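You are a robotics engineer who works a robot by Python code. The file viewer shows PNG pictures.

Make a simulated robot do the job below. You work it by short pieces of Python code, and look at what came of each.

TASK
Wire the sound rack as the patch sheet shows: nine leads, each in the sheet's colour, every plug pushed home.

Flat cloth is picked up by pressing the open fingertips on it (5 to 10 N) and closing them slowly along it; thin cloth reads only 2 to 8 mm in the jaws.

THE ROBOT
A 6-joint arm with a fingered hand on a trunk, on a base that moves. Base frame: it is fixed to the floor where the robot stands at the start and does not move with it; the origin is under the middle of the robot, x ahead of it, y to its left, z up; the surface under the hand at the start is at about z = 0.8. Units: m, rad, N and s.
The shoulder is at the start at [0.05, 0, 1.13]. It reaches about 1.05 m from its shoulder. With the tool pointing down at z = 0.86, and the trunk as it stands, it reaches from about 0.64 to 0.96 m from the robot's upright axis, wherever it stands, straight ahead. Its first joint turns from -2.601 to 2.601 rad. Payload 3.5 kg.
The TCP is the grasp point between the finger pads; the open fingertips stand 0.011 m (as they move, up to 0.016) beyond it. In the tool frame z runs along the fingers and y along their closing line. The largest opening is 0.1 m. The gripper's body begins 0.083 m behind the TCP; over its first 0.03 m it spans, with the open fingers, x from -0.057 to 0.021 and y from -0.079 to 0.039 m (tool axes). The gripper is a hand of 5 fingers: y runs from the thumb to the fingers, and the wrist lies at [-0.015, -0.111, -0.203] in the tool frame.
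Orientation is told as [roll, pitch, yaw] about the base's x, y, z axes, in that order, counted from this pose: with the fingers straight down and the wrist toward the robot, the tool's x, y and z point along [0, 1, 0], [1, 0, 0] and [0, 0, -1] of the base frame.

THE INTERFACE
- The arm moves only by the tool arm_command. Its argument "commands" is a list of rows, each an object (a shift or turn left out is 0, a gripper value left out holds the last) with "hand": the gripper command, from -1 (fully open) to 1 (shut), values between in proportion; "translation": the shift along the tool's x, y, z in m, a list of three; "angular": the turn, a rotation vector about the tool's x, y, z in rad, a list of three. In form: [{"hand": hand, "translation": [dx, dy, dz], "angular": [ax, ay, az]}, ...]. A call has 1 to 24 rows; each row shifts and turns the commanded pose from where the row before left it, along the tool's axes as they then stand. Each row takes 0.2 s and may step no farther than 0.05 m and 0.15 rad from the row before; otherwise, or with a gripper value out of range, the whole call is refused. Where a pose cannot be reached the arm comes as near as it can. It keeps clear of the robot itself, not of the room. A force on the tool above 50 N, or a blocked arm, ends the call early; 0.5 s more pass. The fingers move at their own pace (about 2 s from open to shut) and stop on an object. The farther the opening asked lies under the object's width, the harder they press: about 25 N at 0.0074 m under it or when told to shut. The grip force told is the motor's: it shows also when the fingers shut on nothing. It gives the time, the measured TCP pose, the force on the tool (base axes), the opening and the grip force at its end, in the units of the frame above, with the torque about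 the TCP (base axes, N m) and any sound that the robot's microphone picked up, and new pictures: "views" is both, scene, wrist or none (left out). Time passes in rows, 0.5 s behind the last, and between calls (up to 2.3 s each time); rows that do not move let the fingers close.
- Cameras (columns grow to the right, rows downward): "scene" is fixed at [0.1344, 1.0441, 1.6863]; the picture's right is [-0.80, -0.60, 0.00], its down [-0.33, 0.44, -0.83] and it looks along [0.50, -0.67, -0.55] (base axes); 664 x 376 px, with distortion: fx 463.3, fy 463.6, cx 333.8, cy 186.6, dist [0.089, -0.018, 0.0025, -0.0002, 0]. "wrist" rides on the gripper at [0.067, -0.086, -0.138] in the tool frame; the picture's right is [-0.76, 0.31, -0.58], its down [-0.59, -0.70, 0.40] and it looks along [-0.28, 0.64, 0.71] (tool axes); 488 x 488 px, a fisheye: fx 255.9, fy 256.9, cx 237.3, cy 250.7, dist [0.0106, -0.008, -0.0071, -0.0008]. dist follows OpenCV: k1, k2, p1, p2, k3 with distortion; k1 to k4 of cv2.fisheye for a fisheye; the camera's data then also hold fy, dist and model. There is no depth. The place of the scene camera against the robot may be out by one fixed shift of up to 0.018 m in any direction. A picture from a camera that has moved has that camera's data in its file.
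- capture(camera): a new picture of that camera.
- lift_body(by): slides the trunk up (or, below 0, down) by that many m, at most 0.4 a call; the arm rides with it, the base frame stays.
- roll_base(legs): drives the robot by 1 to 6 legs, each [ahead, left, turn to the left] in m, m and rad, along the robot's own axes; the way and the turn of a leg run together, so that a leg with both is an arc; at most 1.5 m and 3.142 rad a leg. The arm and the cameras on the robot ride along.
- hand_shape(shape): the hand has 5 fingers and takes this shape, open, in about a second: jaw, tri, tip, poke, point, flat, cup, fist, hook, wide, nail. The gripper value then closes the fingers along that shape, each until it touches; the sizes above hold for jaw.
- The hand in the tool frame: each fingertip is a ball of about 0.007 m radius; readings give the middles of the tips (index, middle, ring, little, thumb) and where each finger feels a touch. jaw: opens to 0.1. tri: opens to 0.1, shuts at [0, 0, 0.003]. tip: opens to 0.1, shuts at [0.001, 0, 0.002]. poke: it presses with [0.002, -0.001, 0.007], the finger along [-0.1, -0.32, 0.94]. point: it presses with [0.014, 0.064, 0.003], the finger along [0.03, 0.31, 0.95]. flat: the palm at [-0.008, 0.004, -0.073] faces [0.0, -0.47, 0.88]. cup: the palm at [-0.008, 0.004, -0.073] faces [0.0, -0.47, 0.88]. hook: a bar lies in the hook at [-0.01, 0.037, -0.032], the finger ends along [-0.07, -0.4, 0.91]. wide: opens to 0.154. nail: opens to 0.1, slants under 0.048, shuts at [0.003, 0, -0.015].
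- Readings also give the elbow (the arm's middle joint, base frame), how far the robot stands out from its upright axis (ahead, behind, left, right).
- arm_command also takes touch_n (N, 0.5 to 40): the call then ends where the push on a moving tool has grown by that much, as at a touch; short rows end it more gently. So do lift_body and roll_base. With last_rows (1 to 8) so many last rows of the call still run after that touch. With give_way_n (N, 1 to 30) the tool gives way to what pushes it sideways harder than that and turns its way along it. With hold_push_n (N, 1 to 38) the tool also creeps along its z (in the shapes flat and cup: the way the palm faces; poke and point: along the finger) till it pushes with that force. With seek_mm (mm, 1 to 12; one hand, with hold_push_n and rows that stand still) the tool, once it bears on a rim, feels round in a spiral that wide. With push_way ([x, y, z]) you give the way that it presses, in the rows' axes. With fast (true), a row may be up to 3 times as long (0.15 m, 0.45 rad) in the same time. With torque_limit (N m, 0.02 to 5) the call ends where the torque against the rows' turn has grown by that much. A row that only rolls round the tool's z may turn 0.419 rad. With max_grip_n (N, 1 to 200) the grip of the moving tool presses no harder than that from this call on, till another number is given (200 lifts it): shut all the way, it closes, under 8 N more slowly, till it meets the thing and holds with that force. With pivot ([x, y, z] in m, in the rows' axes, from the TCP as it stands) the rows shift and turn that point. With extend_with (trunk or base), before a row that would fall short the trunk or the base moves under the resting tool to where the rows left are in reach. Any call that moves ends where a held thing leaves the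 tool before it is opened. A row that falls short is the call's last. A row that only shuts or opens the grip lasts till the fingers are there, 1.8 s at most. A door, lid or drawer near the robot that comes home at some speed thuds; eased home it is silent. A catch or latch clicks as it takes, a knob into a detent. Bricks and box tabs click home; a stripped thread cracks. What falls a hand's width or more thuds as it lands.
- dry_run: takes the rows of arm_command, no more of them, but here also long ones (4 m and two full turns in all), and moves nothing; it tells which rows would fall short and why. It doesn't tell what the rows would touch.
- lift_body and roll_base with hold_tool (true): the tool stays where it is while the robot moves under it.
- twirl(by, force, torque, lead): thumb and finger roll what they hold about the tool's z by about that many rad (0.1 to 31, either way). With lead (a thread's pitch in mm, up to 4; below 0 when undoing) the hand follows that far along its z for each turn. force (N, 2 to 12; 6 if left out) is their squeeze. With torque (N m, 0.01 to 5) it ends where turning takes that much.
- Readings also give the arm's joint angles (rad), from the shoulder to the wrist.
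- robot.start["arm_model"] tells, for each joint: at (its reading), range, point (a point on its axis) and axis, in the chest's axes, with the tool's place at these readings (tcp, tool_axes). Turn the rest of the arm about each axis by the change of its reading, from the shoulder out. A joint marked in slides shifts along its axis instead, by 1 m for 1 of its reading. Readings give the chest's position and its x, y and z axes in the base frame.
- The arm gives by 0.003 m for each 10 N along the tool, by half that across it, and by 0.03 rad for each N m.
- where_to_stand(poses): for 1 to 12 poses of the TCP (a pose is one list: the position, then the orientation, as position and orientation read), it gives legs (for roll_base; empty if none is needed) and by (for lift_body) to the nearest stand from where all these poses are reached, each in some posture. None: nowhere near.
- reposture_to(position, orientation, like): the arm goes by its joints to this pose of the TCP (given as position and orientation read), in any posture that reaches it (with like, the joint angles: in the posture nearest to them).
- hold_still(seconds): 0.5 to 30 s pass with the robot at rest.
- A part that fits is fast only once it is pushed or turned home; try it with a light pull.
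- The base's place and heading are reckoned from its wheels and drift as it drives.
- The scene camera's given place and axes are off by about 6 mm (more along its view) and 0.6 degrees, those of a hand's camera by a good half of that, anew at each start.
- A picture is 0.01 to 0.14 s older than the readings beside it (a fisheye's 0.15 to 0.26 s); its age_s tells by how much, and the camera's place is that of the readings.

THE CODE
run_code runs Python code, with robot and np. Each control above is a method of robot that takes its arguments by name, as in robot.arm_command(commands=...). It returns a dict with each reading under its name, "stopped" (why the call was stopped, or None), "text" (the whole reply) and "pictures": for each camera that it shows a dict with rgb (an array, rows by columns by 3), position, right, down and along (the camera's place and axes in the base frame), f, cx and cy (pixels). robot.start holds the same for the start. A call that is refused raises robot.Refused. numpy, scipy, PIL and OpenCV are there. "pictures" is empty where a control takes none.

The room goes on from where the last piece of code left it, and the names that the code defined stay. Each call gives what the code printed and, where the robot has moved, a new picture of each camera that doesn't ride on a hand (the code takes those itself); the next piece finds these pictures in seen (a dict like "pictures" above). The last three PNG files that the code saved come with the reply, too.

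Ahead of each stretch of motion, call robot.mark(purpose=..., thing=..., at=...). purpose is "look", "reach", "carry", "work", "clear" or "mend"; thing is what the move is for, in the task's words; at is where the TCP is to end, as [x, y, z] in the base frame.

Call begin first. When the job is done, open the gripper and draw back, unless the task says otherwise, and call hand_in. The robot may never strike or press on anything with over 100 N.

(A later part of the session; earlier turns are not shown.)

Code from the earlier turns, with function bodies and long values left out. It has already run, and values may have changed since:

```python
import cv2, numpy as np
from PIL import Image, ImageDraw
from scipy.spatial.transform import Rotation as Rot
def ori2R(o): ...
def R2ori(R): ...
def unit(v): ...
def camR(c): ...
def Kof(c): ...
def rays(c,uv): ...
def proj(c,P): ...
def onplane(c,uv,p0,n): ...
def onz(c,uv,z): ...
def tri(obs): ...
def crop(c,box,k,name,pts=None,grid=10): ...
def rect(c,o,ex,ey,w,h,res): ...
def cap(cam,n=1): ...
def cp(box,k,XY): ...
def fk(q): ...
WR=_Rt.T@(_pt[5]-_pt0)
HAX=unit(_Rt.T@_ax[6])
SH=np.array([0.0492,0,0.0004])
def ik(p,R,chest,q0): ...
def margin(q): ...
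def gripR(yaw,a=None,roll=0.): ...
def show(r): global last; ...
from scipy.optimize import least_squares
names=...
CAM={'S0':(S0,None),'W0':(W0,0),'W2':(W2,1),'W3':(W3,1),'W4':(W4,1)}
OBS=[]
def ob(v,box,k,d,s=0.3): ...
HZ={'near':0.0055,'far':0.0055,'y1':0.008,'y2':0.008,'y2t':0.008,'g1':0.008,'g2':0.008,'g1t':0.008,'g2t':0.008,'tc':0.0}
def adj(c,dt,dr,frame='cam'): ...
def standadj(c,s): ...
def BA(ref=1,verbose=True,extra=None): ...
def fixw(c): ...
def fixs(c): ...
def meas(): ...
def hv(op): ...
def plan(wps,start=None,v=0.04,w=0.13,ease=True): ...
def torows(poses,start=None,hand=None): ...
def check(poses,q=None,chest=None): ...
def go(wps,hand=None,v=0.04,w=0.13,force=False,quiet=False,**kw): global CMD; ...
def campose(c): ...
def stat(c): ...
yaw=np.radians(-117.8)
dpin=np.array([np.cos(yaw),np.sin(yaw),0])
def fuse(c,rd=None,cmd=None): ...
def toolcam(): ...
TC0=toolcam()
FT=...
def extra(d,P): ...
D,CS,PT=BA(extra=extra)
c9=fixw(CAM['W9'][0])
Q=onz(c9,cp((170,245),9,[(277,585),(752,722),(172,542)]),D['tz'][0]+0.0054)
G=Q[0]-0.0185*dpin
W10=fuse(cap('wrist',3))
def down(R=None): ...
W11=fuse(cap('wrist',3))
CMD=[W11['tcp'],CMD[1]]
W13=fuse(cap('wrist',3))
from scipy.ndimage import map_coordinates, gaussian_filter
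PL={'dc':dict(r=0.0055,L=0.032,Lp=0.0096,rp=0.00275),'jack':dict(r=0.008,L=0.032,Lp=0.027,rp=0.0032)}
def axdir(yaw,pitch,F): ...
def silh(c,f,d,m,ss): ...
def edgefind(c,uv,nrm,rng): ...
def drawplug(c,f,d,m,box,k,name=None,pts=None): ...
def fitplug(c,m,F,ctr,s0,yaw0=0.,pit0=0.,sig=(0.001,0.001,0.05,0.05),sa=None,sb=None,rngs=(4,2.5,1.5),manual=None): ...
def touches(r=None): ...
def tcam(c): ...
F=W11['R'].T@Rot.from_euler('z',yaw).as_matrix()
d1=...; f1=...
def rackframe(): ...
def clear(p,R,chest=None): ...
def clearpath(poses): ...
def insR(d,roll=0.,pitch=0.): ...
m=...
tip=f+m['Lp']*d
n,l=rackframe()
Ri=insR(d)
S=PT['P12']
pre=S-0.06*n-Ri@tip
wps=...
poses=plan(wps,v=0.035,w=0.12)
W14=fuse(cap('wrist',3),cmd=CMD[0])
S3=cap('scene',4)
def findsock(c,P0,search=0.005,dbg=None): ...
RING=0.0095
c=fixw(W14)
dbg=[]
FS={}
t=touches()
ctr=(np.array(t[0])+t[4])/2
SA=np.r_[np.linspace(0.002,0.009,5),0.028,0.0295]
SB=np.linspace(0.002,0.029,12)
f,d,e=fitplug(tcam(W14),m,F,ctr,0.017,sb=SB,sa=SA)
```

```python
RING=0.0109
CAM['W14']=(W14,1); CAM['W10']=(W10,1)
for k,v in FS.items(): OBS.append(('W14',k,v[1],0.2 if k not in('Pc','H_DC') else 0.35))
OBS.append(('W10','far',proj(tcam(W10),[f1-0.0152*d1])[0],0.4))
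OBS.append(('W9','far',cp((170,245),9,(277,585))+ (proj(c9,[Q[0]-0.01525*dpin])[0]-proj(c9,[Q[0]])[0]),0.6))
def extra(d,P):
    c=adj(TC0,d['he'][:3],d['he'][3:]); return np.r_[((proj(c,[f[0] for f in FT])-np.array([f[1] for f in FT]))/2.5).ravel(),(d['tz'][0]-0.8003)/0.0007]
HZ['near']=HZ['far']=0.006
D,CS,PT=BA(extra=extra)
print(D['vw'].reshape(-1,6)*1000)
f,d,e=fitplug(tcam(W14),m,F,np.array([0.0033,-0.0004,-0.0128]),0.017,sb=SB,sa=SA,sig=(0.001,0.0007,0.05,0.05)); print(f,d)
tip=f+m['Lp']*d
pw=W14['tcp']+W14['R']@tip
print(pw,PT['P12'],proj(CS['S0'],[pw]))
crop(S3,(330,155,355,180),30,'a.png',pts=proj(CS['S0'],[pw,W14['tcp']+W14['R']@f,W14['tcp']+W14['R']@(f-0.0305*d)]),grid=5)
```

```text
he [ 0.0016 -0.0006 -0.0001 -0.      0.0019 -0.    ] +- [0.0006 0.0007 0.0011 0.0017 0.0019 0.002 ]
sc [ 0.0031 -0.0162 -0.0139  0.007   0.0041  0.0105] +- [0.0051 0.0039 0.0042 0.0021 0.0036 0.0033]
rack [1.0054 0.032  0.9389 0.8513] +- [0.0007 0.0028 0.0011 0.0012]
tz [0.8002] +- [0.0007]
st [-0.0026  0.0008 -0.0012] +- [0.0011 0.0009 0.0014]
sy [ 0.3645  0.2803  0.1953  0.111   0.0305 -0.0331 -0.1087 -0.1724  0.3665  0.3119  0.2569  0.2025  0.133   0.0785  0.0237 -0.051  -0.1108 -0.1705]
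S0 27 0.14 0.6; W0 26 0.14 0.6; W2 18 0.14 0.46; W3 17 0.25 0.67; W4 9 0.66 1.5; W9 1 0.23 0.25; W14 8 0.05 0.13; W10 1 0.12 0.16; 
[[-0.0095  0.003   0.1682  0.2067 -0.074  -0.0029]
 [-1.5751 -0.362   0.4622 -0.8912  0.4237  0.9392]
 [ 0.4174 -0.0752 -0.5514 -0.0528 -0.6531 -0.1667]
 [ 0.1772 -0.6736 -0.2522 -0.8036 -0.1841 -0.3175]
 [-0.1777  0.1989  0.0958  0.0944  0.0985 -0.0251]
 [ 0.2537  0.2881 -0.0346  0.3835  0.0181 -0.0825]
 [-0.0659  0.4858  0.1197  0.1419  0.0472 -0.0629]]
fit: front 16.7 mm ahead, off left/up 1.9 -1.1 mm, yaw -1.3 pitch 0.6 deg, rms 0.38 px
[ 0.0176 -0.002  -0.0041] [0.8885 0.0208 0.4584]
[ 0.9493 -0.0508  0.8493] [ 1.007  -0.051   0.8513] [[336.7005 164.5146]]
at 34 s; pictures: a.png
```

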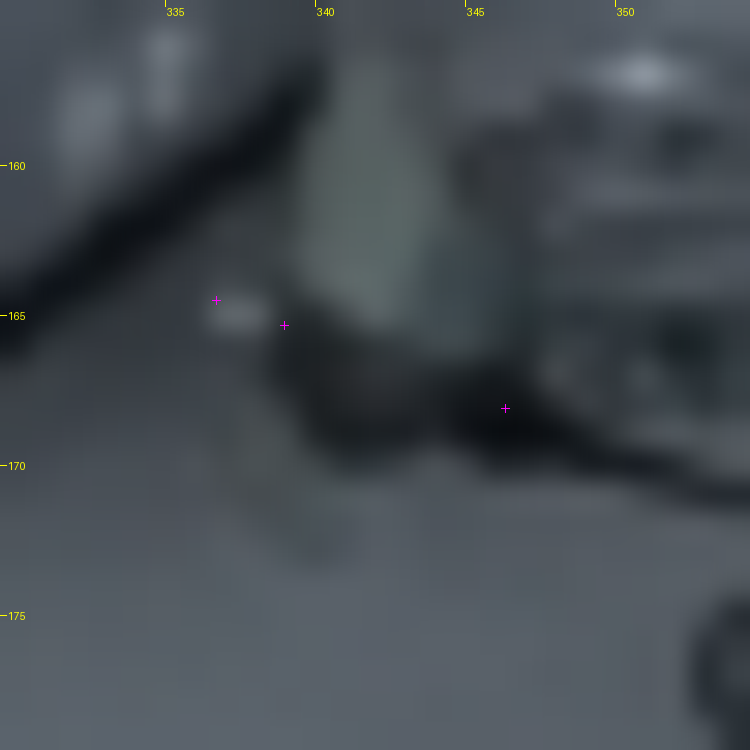

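```python
USED=set(); WOFF=np.zeros(3)   # WOFF: dx,dy,dyaw from odometry frame to rack-model frame
def toW(p,R):
    Rz=Rot.from_euler('z',WOFF[2]).as_matrix(); o=np.array([0.9,0.1,0]); return Rz@(p-o)+o+np.r_[WOFF[:2],0],Rz@R
def toO(p,R):
    Rz=Rot.from_euler('z',WOFF[2]).as_matrix(); o=np.array([0.9,0.1,0]); return Rz.T@(p-o-np.r_[WOFF[:2],0])+o,Rz.T@R
def wcam(c): return standadj(fixw(c),WOFF)
HANDMASK=np.zeros((488,488),np.uint8); cv2.fillPoly(HANDMASK,[np.array([(192,268),(235,255),(262,215),(305,190),(360,205),(440,268),(488,250),(488,488),(400,488),(378,405),(330,345),(275,390),(205,360),(190,300)])],1)
def locate(c,skip=(),search=0.005,sp=0.003,syaw=0.003,show_=None,verbose=True):
    c0=wcam(c); cur=c0; n,l=rackframe()
    for it in range(2):
        obs=[]; dbg=[]
        for k in names:
            if k in USED or k in skip: continue
            ring=proj(cur,PT[k]+0.012*np.array([l,-l,[0,0,1],[0,0,-1],[0,0,0]])); v=PT[k]-cur['position']; dist=np.linalg.norm(v)
            if np.any(np.hypot(ring[:,0]-237.3,ring[:,1]-250.7)>268) or ring.min()<3 or ring.max()>484 or v@cur['along']<0: continue
            if HANDMASK[ring[:,1].astype(int),ring[:,0].astype(int)].any(): continue
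            minor=2*RING*(v@n)/dist**2*256
            if minor<4.0: continue
            P_,uv,r_,sc,mad=findsock(cur,PT[k],search if it==0 else 0.002,dbg)
            if sc>0.17 and abs(r_-RING)<0.0008: obs.append((k,uv))
        if not obs: print('no sockets'); break
        def res(x): return np.r_[((proj(adj(c0,x[:3],x[3:],'w'),[PT[k] for k,_ in obs])-np.array([u for _,u in obs]))/0.25).ravel(),x[:3]/[sp,sp,0.0015],x[3:]/[0.002,0.002,syaw]]
        s=least_squares(res,np.zeros(6),x_scale=0.001,loss='soft_l1'); cur=adj(c0,s.x[:3],s.x[3:],'w')
    if obs and verbose: print('locate',[k for k,_ in obs],'shift mm',(s.x[:3]*1e3).round(1),'rot deg',np.degrees(s.x[3:]).round(2),'max res px',(np.abs(s.fun[:2*len(obs)]).max()*0.25).round(2))
    t=fixw(TC0); R=camR(cur).T@camR(t); cur['R']=R; cur['tcp']=cur['position']-R@t['position']; cur['obs']=obs
    if show_ and dbg: Image.fromarray(np.hstack(dbg)).save(show_)
    return cur
def offs(L,tip,d,k):
    n,l=rackframe(); e=L['tcp']+L['R']@tip-PT[k]; dw=L['R']@d
    print('pin vs %s: gap %.1f left %.1f up %.1f mm; axis yaw %.1f pitch %.1f deg'%(k,-e@n*1e3,e@l*1e3,e[2]*1e3,np.degrees(np.arcsin(dw@l)),np.degrees(np.arcsin(dw[2])))); return e
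def aim(L,tip,d,k,gap,roll=0.,pitch=0.):
    """commanded pose that puts the pin 'gap' before socket k, as a step from the located pose L"""
    n,l=rackframe(); Rt=insR(d,roll,pitch); pt=PT[k]-gap*n-Rt@tip; Rz=Rot.from_euler('z',-WOFF[2]).as_matrix()
    return CMD[0]+Rz@(pt-L['tcp']), CMD[1]@L['R'].T@Rt
L=locate(W14); offs(L,tip,d,'P12')
robot.mark(purpose='carry',thing='black lead plug to POWER 12 V',at=[0.98,-0.052,0.84])
go([aim(L,tip,d,'P12',0.006)],v=0.015)
W15=fuse(cap('wrist',3),cmd=CMD[0]); stat(W15)
L=locate(W15,show_='b.png')
f,d,e=fitplug(tcam(W15),m,F,np.array([0.0033,-0.0004,-0.0128]),0.017,sb=SB,sa=SA,sig=(0.001,0.0007,0.05,0.05)); tip=f+m['Lp']*d
offs(L,tip,d,'P12')
drawplug(L,L['tcp']+L['R']@f,L['R']@d,m,(140,220,280,340),8,'a.png',proj(L,[PT['P12']]))
```

```text
locate ['T_DC', 'H_IN', 'H_DC', 'R_DC', 'P12', 'Pb', 'Pc'] shift mm [ 0.3  0.3 -0. ] rot deg [ 0.03  0.01 -0.  ] max res px 0.13
pin vs P12: gap 57.4 left 2.4 up -2.1 mm; axis yaw -0.6 pitch -0.3 deg
t 35.1 stop: None | p [0.9764, -0.0532, 0.8377] o [0.479, -0.004, -1.512] F [0.5, 0.4, 0.0] T [0.03, 0.01, 0.02] open 0.0034 grip 15.1 
   q [-0.061, 1.272, 0.0, 0.19, 2.327, 0.979, -1.033] chest [0.1745, 0.0134, 1.2081]
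   >> touch: [[0.0046, 0.0051, -0.0149], -, -, -, [0.0031, -0.0062, -0.0103]]
   >> joints allow a turn about the tool's z of: [1.047, -1.047]
cam-cmd [ 0.6  0.3 -2. ] [-0.2   0.06  0.15] read-cmd [-0.3  1.4 -2.6] [-0.17  0.01  0.16]
locate ['T_TC', 'T_DC', 'H_IN', 'H_DC', 'R_DC', 'P12'] shift mm [-0.8 -0.8 -0.8] rot deg [ 0.14  0.02 -0.04] max res px 0.18
fit: front 17.0 mm ahead, off left/up 1.8 -1.2 mm, yaw -2.1 pitch 0.7 deg, rms 0.33 px
pin vs P12: gap 7.2 left -0.9 up -2.2 mm; axis yaw -0.5 pitch 0.2 deg
at 35 s; pictures: scene, b.png, a.png
```

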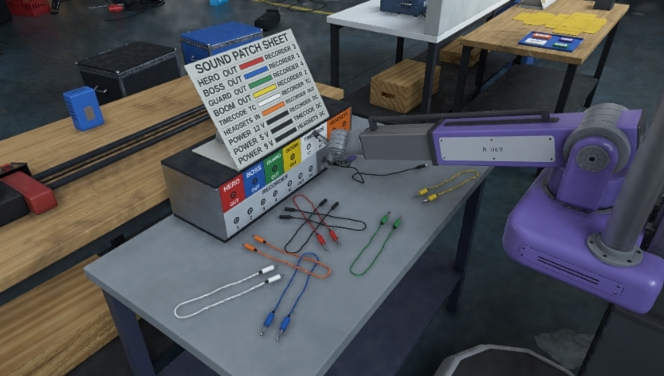

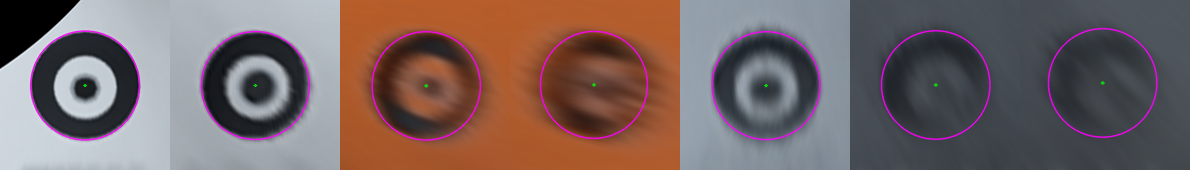

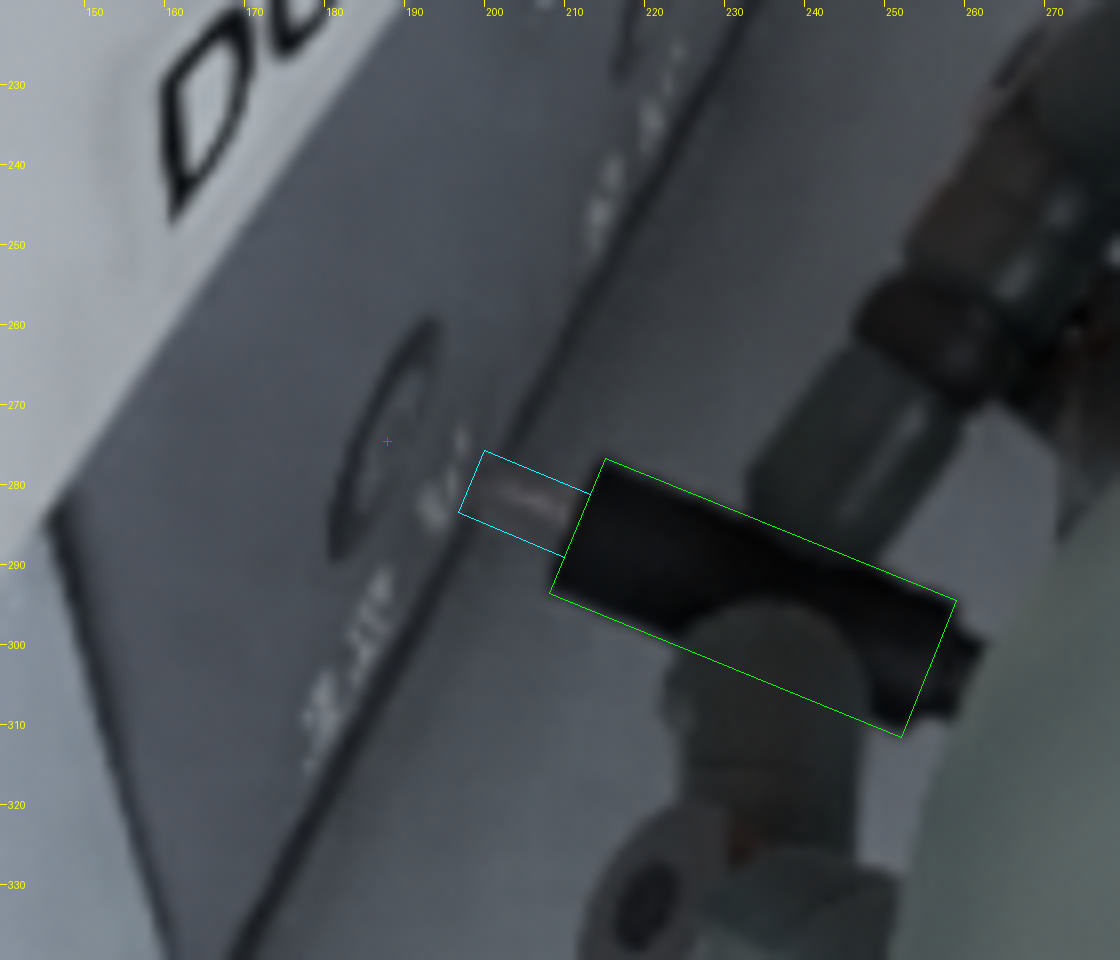

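```python
robot.mark(purpose='work',thing='black lead plug into POWER 12 V',at=[0.993,-0.052,0.84])
a1=aim(L,tip,d,'P12',0.003); a2=aim(L,tip,d,'P12',-0.012)
rows=torows([a1,a1]+plan([a2],start=a1,v=0.002,ease=False))
p0,_=meas(); Lp0=L['tcp'].copy(); c0_=W15['tcp'].copy()
show(robot.arm_command(commands=rows,touch_n=4)); print(last['fingertips'])
W16=fuse(cap('wrist',3))
L2=locate(W16,skip=['P12'])
f2,d2,e=fitplug(tcam(W16),m,F,np.array([0.0033,-0.0004,-0.0128]),0.017,sb=SB,sa=SA,sig=(0.001,0.0007,0.05,0.05))
offs(L2,f2+m['Lp']*d2,d2,'P12')
drawplug(L2,L2['tcp']+L2['R']@f2,L2['R']@d2,m,(140,220,280,340),8,'a.png',proj(L2,[PT['P12']]))
```

```text
t 37.1 stop: stopped in row 7: the force on the tool changed by as much as was asked; the commanded pose now lies on the row's line, as far along as the tool got | p [0.9875, -0.0536, 0.8399] o [0.472, 0.004, -1.506] F [-1.5, 0.9, 0.3] T [-0.04, -0.02, 0.01] open 0.0034 grip 15.0 
   q [-0.059, 1.283, 0.0, 0.199, 2.342, 0.979, -1.058] chest [0.1744, 0.0135, 1.2081]
   >> touch: [[0.0029, 0.0058, -0.0131], -, -, -, [0.0035, -0.0052, -0.0086]]
   >> joints allow a turn about the tool's z of: [1.047, -1.047]
   >> stopped in row 7: the force on the tool changed by as much as was asked; the commanded pose now lies on the row's line, as far along as the tool got
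[[0.0039, 0.0086, -0.0159], [-0.0081, -0.0145, -0.0485], [-0.023, -0.0192, -0.0559], [-0.0314, -0.0169, -0.0621], [0.0021, -0.0103, -0.0147]]
locate ['T_TC', 'T_DC', 'H_IN', 'R_DC'] shift mm [-1.3 -0.5  0.9] rot deg [ 0.09 -0.07  0.07] max res px 0.19
fit: front 16.9 mm ahead, off left/up 1.6 -1.1 mm, yaw -0.4 pitch 0.2 deg, rms 0.37 px
pin vs P12: gap -3.0 left 0.6 up 1.0 mm; axis yaw 1.8 pitch -0.5 deg
at 37 s; pictures: scene, a.png
```

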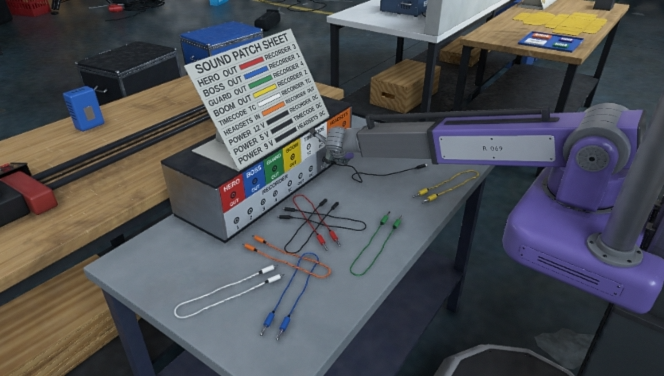

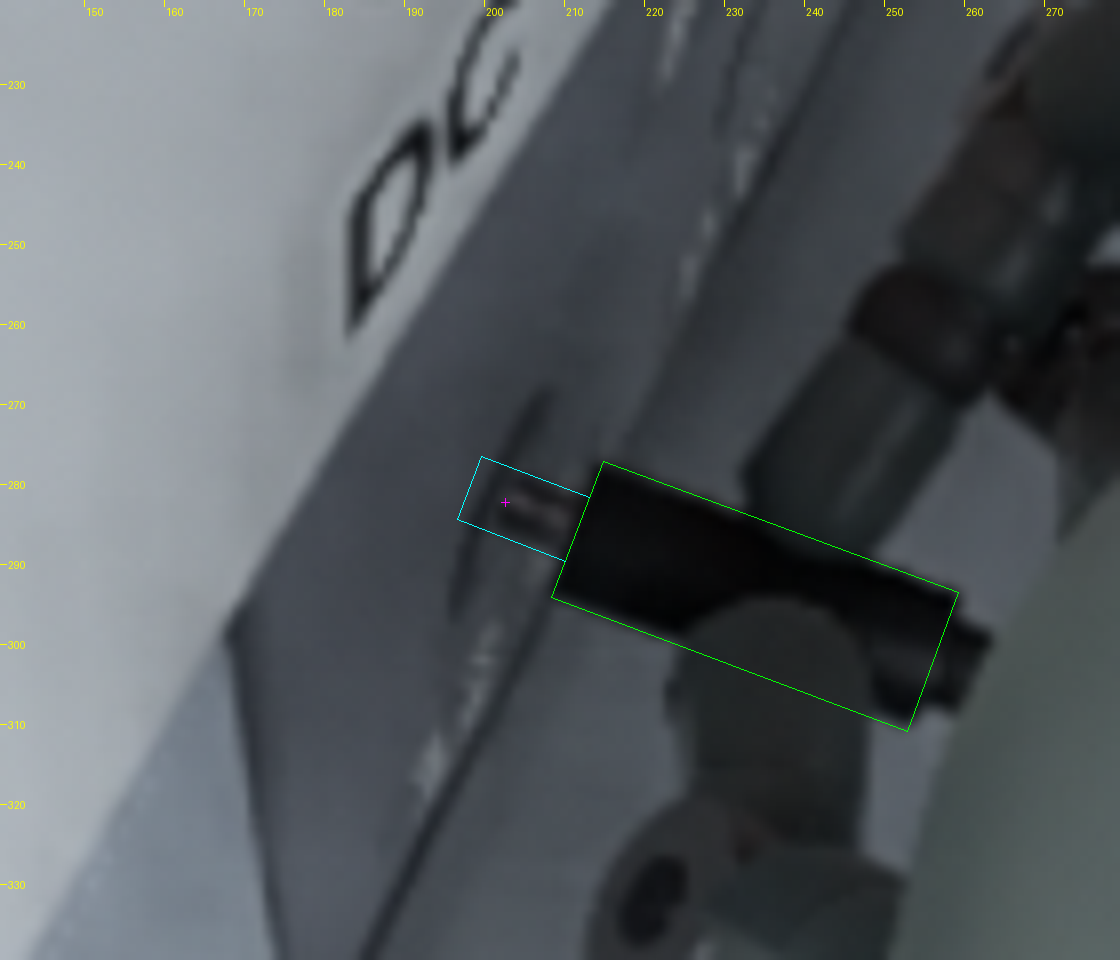

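```python
def fwd(dist,step=0.0015):
    n,l=rackframe(); n=Rot.from_euler('z',-WOFF[2]).as_matrix()@n; R=meas()[1]; k=int(np.ceil(abs(dist)/step))
    return [{'translation':[float(x) for x in R.T@n*dist/k]} for i in range(k)]
def insp(k,m,name='a.png',ctr=(0.0033,-0.0004,-0.0128),s0=0.017,box=(140,220,280,340)):
    global Wc,Lc,fc,dc
    Wc=fuse(cap('wrist',3)); Lc=locate(Wc,skip=[k])
    fc,dc,e=fitplug(tcam(Wc),m,F,np.array(ctr),s0,sb=SB,sa=SA,sig=(0.001,0.0007,0.05,0.05))
    e_=offs(Lc,fc+m['Lp']*dc,dc,k)
    if name: drawplug(Lc,Lc['tcp']+Lc['R']@fc,Lc['R']@dc,m,box,7,name,proj(Lc,[PT[k]]))
    return e_
show(robot.arm_command(commands=fwd(0.012),touch_n=10)); print(last['fingertips'])
insp('P12',m)
```

```text
t 39.1 stop: stopped in row 7: the force on the tool changed by as much as was asked; the commanded pose now lies on the row's line, as far along as the tool got | p [0.9908, -0.051, 0.8404] o [0.473, 0.004, -1.506] F [-4.6, 0.2, -0.1] T [0.01, -0.07, 0.02] open 0.0037 grip 15.3 
   q [-0.061, 1.285, 0.0, 0.202, 2.342, 0.983, -1.056] chest [0.174, 0.0135, 1.2082]
   >> touch: [[0.003, 0.0062, -0.0121], -, -, -, [0.0035, -0.0044, -0.0096]]
   >> joints allow a turn about the tool's z of: [1.047, -1.047]
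   >> stopped in row 7: the force on the tool changed by as much as was asked; the commanded pose now lies on the row's line, as far along as the tool got
[[0.0039, 0.0086, -0.0159], [-0.0078, -0.0162, -0.0503], [-0.023, -0.0182, -0.0562], [-0.0312, -0.0171, -0.0629], [0.002, -0.0107, -0.0151]]
locate ['T_TC', 'T_DC', 'H_IN', 'R_DC'] shift mm [-1.8 -1.   0.9] rot deg [ 0.04 -0.03  0.03] max res px 0.2
fit: front 18.2 mm ahead, off left/up 2.0 -0.9 mm, yaw -2.8 pitch 0.9 deg, rms 0.38 px
pin vs P12: gap -8.2 left 1.3 up 2.2 mm; axis yaw -0.6 pitch 0.3 deg
at 39 s; pictures: scene, a.png
```

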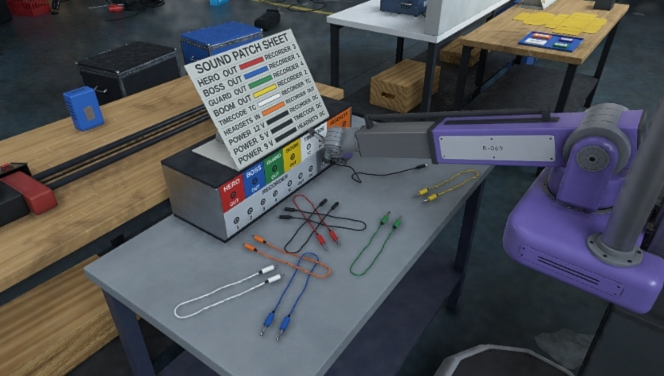

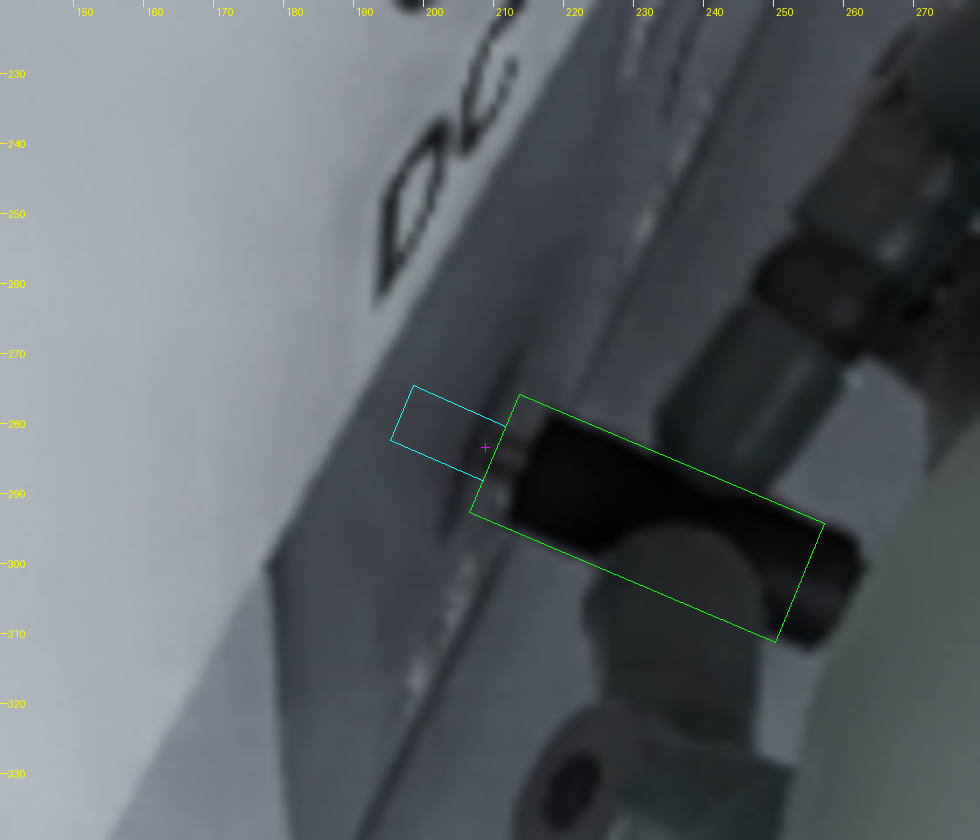

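```python
def nway():
    n,l=rackframe(); n=Rot.from_euler('z',-WOFF[2]).as_matrix()@n; return [float(x) for x in meas()[1].T@n]
show(robot.arm_command(commands=[{'hand':1.0},{'hand':1.0}],max_grip_n=200)); print(last['fingertips'])
Wa=fuse(cap('wrist',2))
show(robot.arm_command(commands=fwd(0.009),touch_n=12)); print(last['fingertips'])
Wb=fuse(cap('wrist',3)); La=locate(Wa,skip=['P12']); Lb=locate(Wb,skip=['P12'])
Image.fromarray(np.hstack([crop(c,(190,255,270,325),9,None,pts=proj(c,[PT['P12']])) for c in (La,Lb)])).save('a.png'); print(La['tcp'],Lb['tcp'])
```

```text
t 39.7 stop: None | p [0.9908, -0.051, 0.8404] o [0.473, 0.004, -1.506] F [-3.2, 2.0, 0.5] T [0.0, -0.05, -0.01] open 0.0028 grip 24.8 
   q [-0.061, 1.285, 0.0, 0.202, 2.342, 0.983, -1.058] chest [0.1739, 0.0135, 1.2082]
   >> mean force: [-4.39, 0.6, 1.17]
   >> touch: [[0.0021, 0.006, -0.011], -, -, -, [0.0022, -0.005, -0.0092]]
   >> joints allow a turn about the tool's z of: [1.047, -1.047]
[[0.0039, 0.0086, -0.0159], [-0.0085, -0.0164, -0.0487], [-0.023, -0.0182, -0.0562], [-0.0312, -0.0171, -0.0629], [0.0029, -0.0104, -0.0147]]
t 41.3 stop: None | p [0.9973, -0.0511, 0.8425] o [0.473, 0.004, -1.506] F [-14.1, 3.2, 2.1] T [-0.07, -0.11, 0.0] open 0.0027 grip 25.6 
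   q [-0.061, 1.286, 0.0, 0.209, 2.342, 0.984, -1.058] chest [0.1731, 0.0128, 1.2088]
   >> touch: [[0.0008, 0.0059, -0.0113], -, -, -, [0.0016, -0.0047, -0.0094]]
   >> joints allow a turn about the tool's z of: [1.047, -1.047]
   >> heard: snap
[[0.0039, 0.0086, -0.0159], [-0.0085, -0.0164, -0.0487], [-0.023, -0.0182, -0.0562], [-0.0312, -0.0171, -0.0629], [0.0012, -0.0104, -0.015]]
locate ['T_TC', 'T_DC', 'H_IN', 'R_DC'] shift mm [-1.9 -1.1  1. ] rot deg [ 0.02 -0.02  0.04] max res px 0.15
no sockets
[ 0.9904 -0.0522  0.8415] [ 0.9974 -0.0509  0.8417]
at 41 s; pictures: scene, a.png
```

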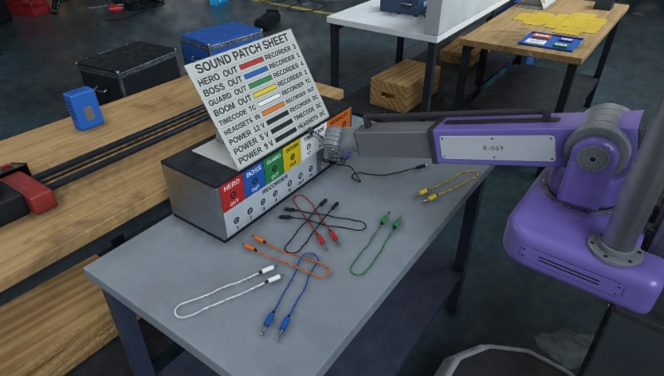

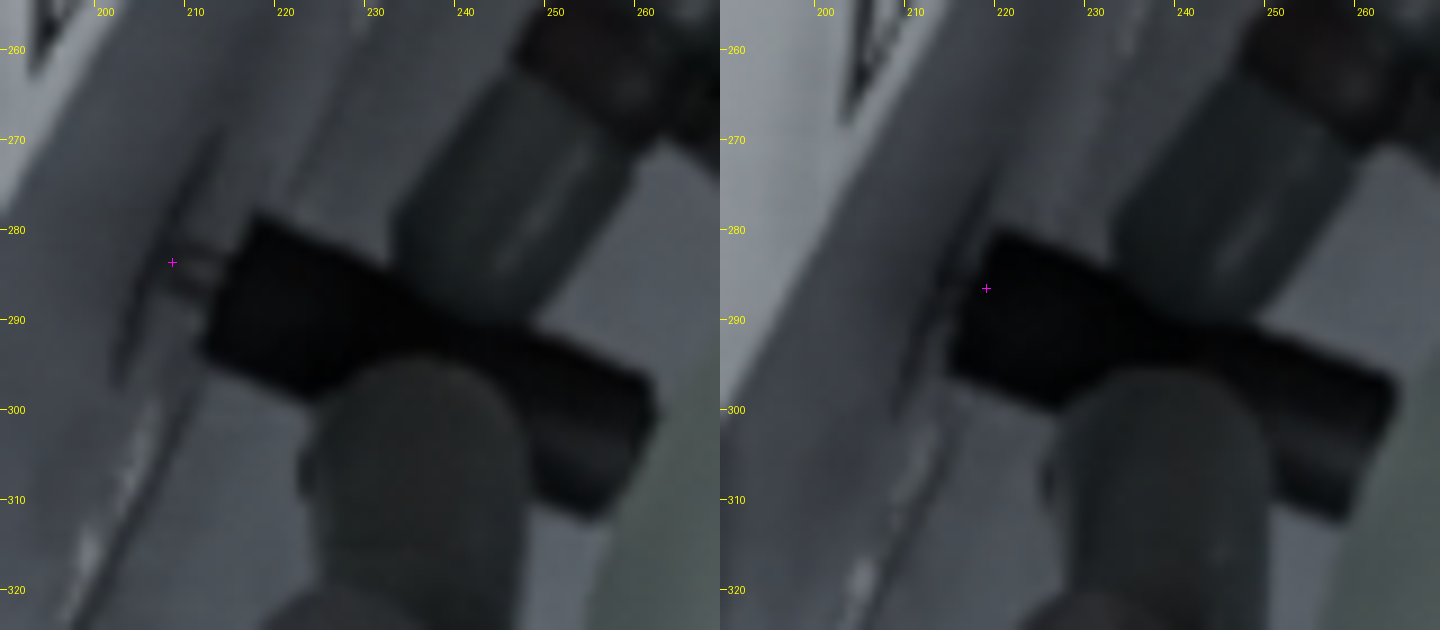

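```python
show(robot.arm_command(commands=fwd(0.0015)+[{}],touch_n=6)); 
Wd=fuse(cap('wrist',3))
def gam(c,g=0.6):
    c=dict(c); c['rgb']=255*np.clip(c['rgb']/160,0,1)**g; return c
Image.fromarray(np.hstack([crop(gam(c),(195,262,245,312),14,None) for c in (Wb,Wd)])).save('a.png')
```

```text
t 41.8 stop: None | p [0.9973, -0.0511, 0.8427] o [0.477, 0.002, -1.505] F [-16.2, 3.3, 1.0] T [-0.02, -0.14, 0.01] open 0.0025 grip 25.0 
   q [-0.061, 1.286, 0.0, 0.209, 2.342, 0.984, -1.058] chest [0.1727, 0.0129, 1.2087]
   >> touch: [[0.0024, 0.0056, -0.0116], -, -, -, [0.0019, -0.0049, -0.0089]]
   >> joints allow a turn about the tool's z of: [1.047, -1.047]
at 42 s; pictures: scene, a.png
```

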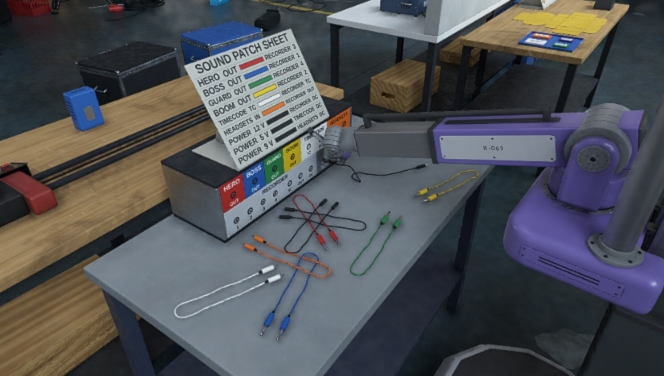

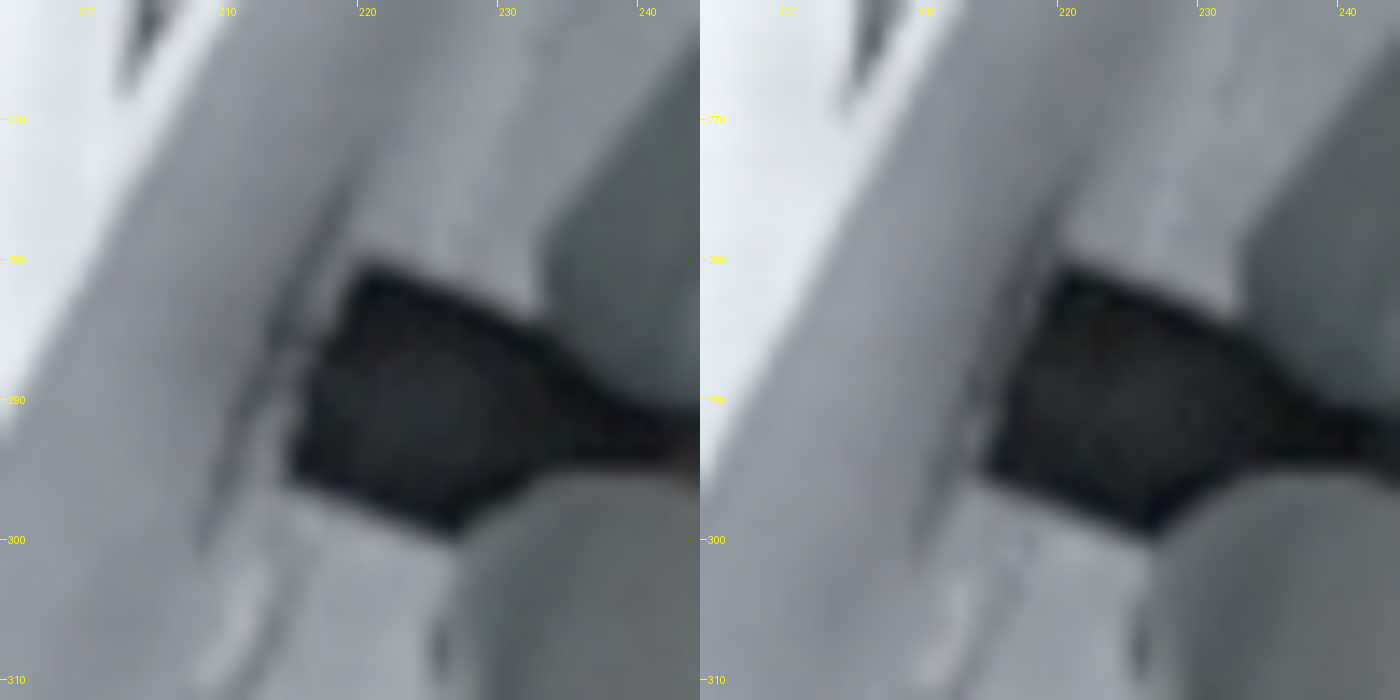

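```python
show(robot.arm_command(commands=fwd(0.0025)+[{},{},{}],touch_n=9)); 
We=fuse(cap('wrist',4))
Image.fromarray(np.hstack([crop(gam(c),(195,262,245,312),14,None) for c in (Wd,We)])).save('a.png')
```

```text
t 43.0 stop: None | p [0.9986, -0.0512, 0.8417] o [0.477, 0.004, -1.509] F [-18.4, 3.1, 2.1] T [0.0, -0.14, -0.05] open 0.0027 grip 25.1 
   q [-0.061, 1.288, 0.0, 0.211, 2.342, 0.986, -1.056] chest [0.1723, 0.013, 1.2083]
   >> mean force: [-19.25, 2.87, 2.22]
   >> touch: [[0.0016, 0.0054, -0.0097], -, -, -, [0.0019, -0.0041, -0.0082]]
   >> joints allow a turn about the tool's z of: [1.047, -1.047]
at 43 s; pictures: scene, a.png
```

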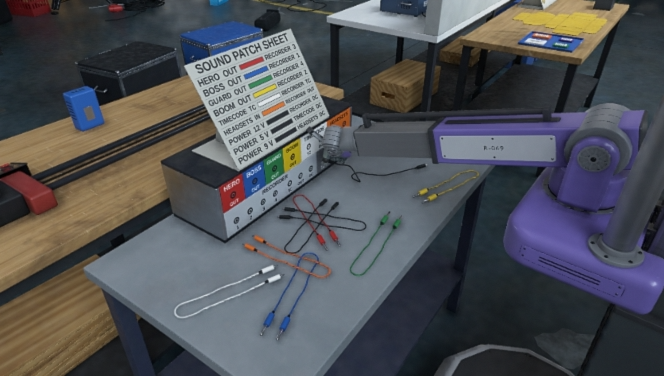

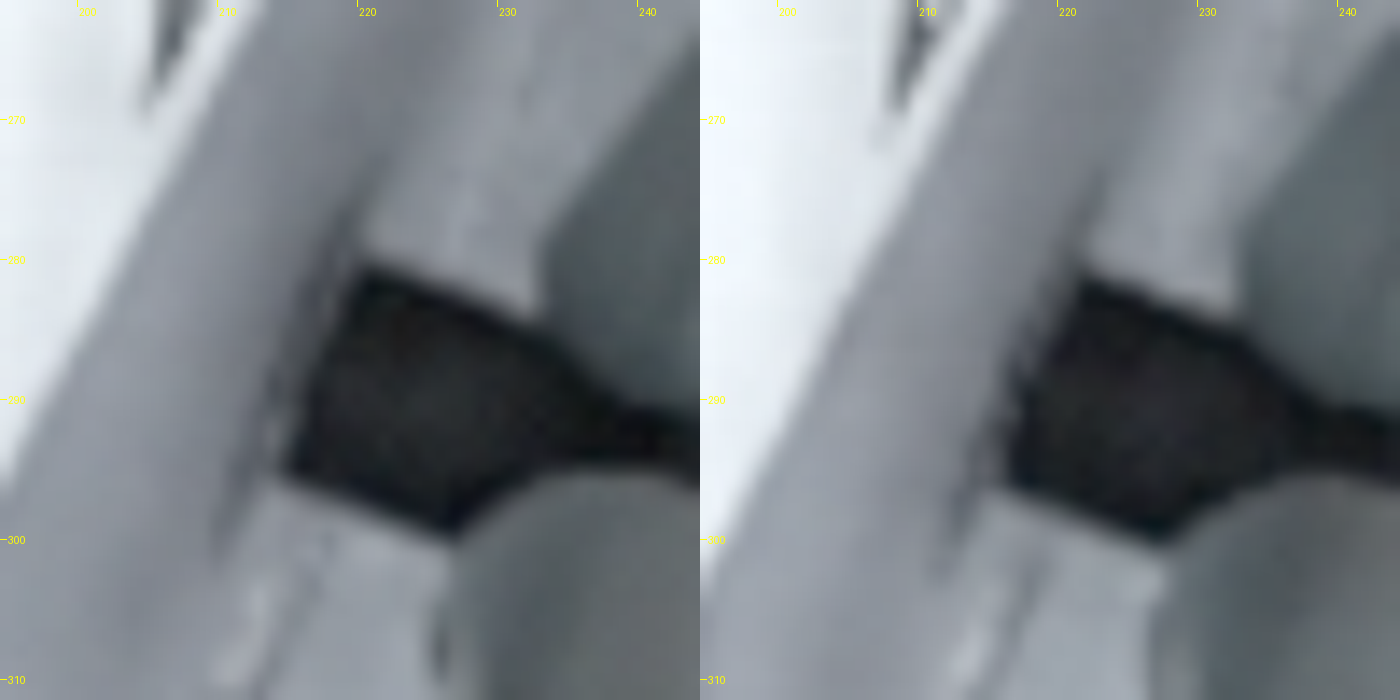

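```python
USED.add('P12')
def sync(c=None):
    global CMD
    c=c or fuse(cap('wrist',1)); CMD=[c['tcp'].copy(),c['R'].copy()]; return c
def topview(c,x0,x1,y0,y1,z=0.806,res=0.0005,name='a.png',pts=None,g=0.02,gain=1.5):
    im=rect(c,(x1,y1,z),(0,-1,0),(-1,0,0),y1-y0,x1-x0,res); im=Image.fromarray(np.clip(im*gain,0,255).astype(np.uint8)); dr=ImageDraw.Draw(im)
    for y in np.arange(np.ceil(y0/g)*g,y1,g): X=(y1-y)/res; dr.line([(X,0),(X,8)],fill=(255,255,0)); dr.text((X+2,8),'%.2f'%y,fill=(255,255,0))
    for x in np.arange(np.ceil(x0/g)*g,x1,g): Y=(x1-x)/res; dr.line([(0,Y),(8,Y)],fill=(255,255,0)); dr.text((10,Y-5),'%.2f'%x,fill=(255,255,0))
    if pts is not None:
        for p in pts: X=(y1-p[1])/res; Y=(x1-p[0])/res; dr.line([(X-4,Y),(X+4,Y)],fill=(255,0,255)); dr.line([(X,Y-4),(X,Y+4)],fill=(255,0,255))
    if name: im.save(name)
    global TV; TV=lambda X,Y,x1=x1,y1=y1,res=res,z=z: np.array([x1-Y*res,y1-X*res,z]); return im
robot.mark(purpose='clear',thing='black lead plug in POWER 12 V',at=[0.95,-0.055,0.88])
R=meas()[1]; rows=fwd(-0.004,0.004)+[{'hand':hv(0.026)}]
show(robot.arm_command(commands=rows)); print(last['fingertips'])
Sx=fixs(cap('scene',4)); topview(Sx,0.66,0.9,-0.45,-0.1)
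crop(gam(cap('wrist',2)),(170,235,290,345),7,'b.png')
```

```text
t 44.9 stop: None | p [1.0004, -0.0519, 0.8412] o [0.473, 0.004, -1.504] F [-0.9, 0.4, 0.4] T [-0.02, 0.03, 0.03] open 0.0271 grip 0.0 
   q [-0.061, 1.288, 0.0, 0.213, 2.344, 0.984, -1.061] chest [0.1743, 0.0131, 1.208]
   >> touch: [-, [-0.0133, 0.0032, -0.0257], -, -, -]
   >> joints allow a turn about the tool's z of: [1.047, -1.047]
[[0.0019, 0.0211, -0.0141], [-0.0081, -0.0118, -0.0329], [-0.0236, -0.0178, -0.0416], [-0.0333, -0.0166, -0.0483], [0.0017, -0.0208, -0.0151]]
at 45 s; pictures: scene, a.png, b.png
```

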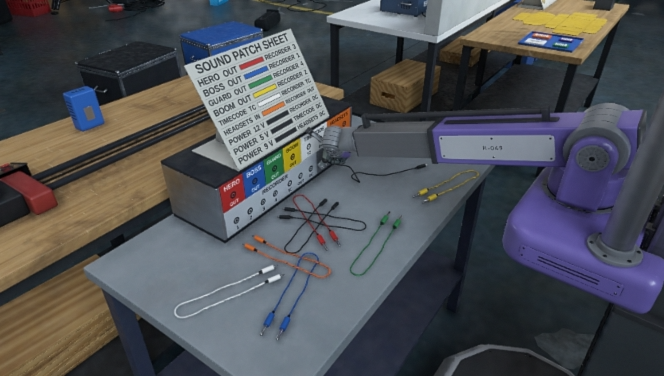

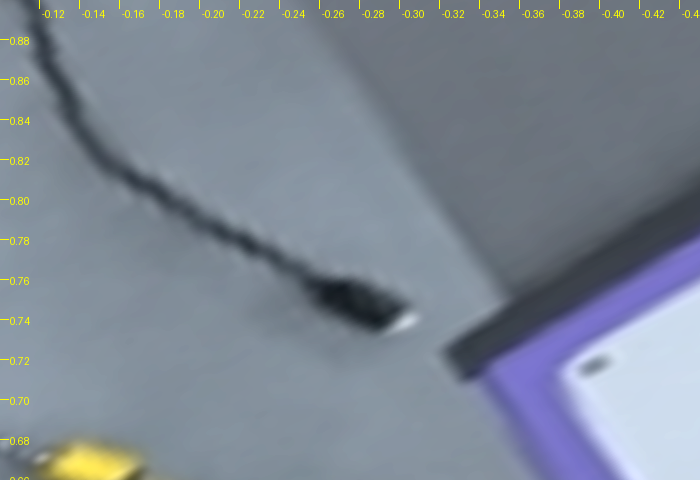

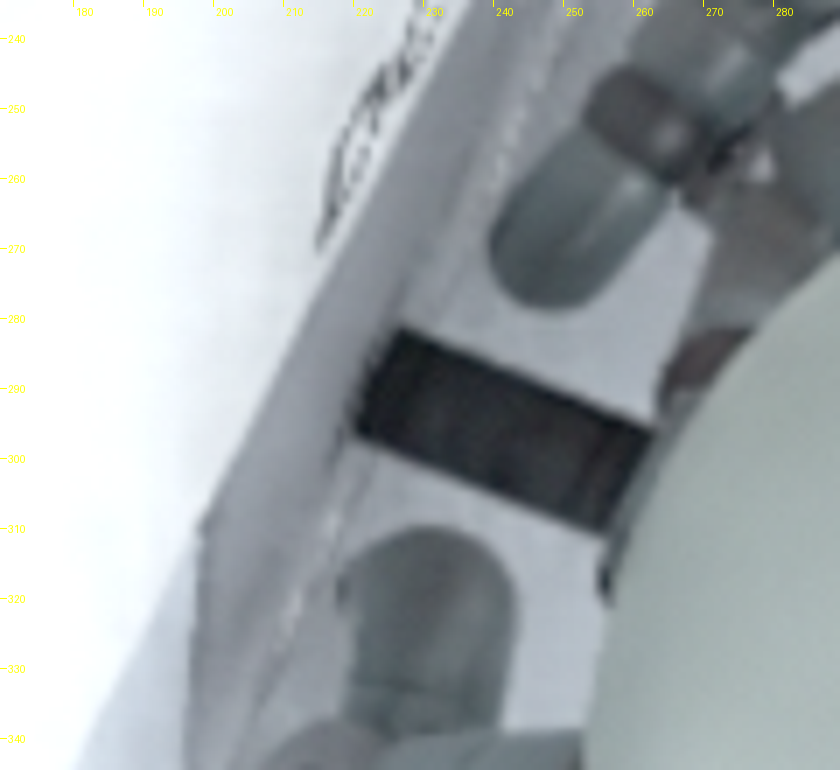

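```python
PIN=np.array([0.0026,0,-0.0146]); TZ=0.8003
def hdir(yaw): return np.array([np.cos(yaw),np.sin(yaw),0])
def pregrasp(front,yaw,m,back=0.0205,a=28,roll=0,t=0.05):
    R=gripR(yaw,np.radians(a),np.radians(roll)); G=np.r_[(front-back*hdir(yaw))[:2],TZ+0.009]
    return toO(G-R@PIN-t*R[:,2],R)
def retreat(up=0.03,back=0.025):
    n,l=rackframe(); return (CMD[0]-back*n+[0,0,up],CMD[1])
def preview(wps,v=0.04,w=0.13):
    poses=plan(wps,v=v,w=w); mm,j,q=check(poses); print('rows',len(poses),'margins',mm,'jump %.2f'%j,'q',q,{k:float(x) for k,x in clearpath([toW(*p) for p in poses[1:]]).items()})
def seeplug(front,yaw,m,name='a.png',manual=None,z=None,rngs=(7,4,2.5,1.5),new=True,pit=0.):
    global Wg,PF,PD
    if new: Wg=fuse(cap('wrist',3),cmd=CMD[0])
    c=wcam(Wg); Fw=Rot.from_euler('z',yaw).as_matrix(); z=TZ+m['r'] if z is None else z
    ctr=np.r_[(front-0.015*hdir(yaw))[:2],z]; ss=np.linspace(0.002,m['L']-0.003,12)
    PF,PD,e=fitplug(c,m,Fw,ctr,0.015,pit0=pit,sig=(0.008,0.0003,0.25,0.005),sa=ss,sb=ss,rngs=rngs,manual=manual)
    u=proj(c,[PF-0.008*PD])[0]; drawplug(c,PF,PD,m,(u[0]-55,u[1]-40,u[0]+55,u[1]+40),7,name,e)
    print('front',PF,'yaw %.1f'%np.degrees(np.arctan2(PD[1],PD[0])),'box',int(u[0]-55),int(u[1]-40)); return PF,np.arctan2(PD[1],PD[0])
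sync()
fr=TV(392,317); yaw=np.radians(-115)
pg_=pregrasp(fr,yaw,m,roll=5)
wps=[retreat(),(np.array([0.86,-0.13,0.875]),gripR(np.radians(-25),np.radians(28))),(np.array([0.78,-0.22,0.865]),gripR(np.radians(-80),np.radians(28),0.05)),pg_]
preview(wps)
robot.mark(purpose='reach',thing='black lead, second plug',at=[float(x) for x in pregrasp(fr,yaw,m,t=0)[0]])
go(wps,hand=hv(0.023))
fr,yaw=seeplug(fr,yaw,m)
```

```text
rows 19 margins [2.2537 0.6387 0.088  0.0549 0.0626 1.9245] jump 0.09 q [0.312  1.3079 0.     0.2436 2.8074 1.9445 0.2902] {'wrist': 0.077, 'base': 0.082, 'cam': 0.038, 'fore': 0.137, 'palm': 0.057, 'kn': 0.078}
t 49.2 stop: None | p [0.7532, -0.2576, 0.8389] o [0.494, 0.089, 2.703] F [0.2, 1.0, 0.2] T [0.01, -0.01, -0.02] open 0.0234 grip 0.2 
   q [0.307, 1.307, 0.0, 0.241, 2.806, 1.944, 0.297] chest [0.1741, 0.0133, 1.2078]
   >> joints allow a turn about the tool's z of: [0.0, -3.316]
fit: front 13.4 mm ahead, off left/up 0.5 0.0 mm, yaw -0.9 pitch 0.0 deg, rms 0.06 px
front [ 0.7425 -0.2947  0.8062] yaw -115.9 box 134 267
at 49 s; pictures: scene, a.png
```

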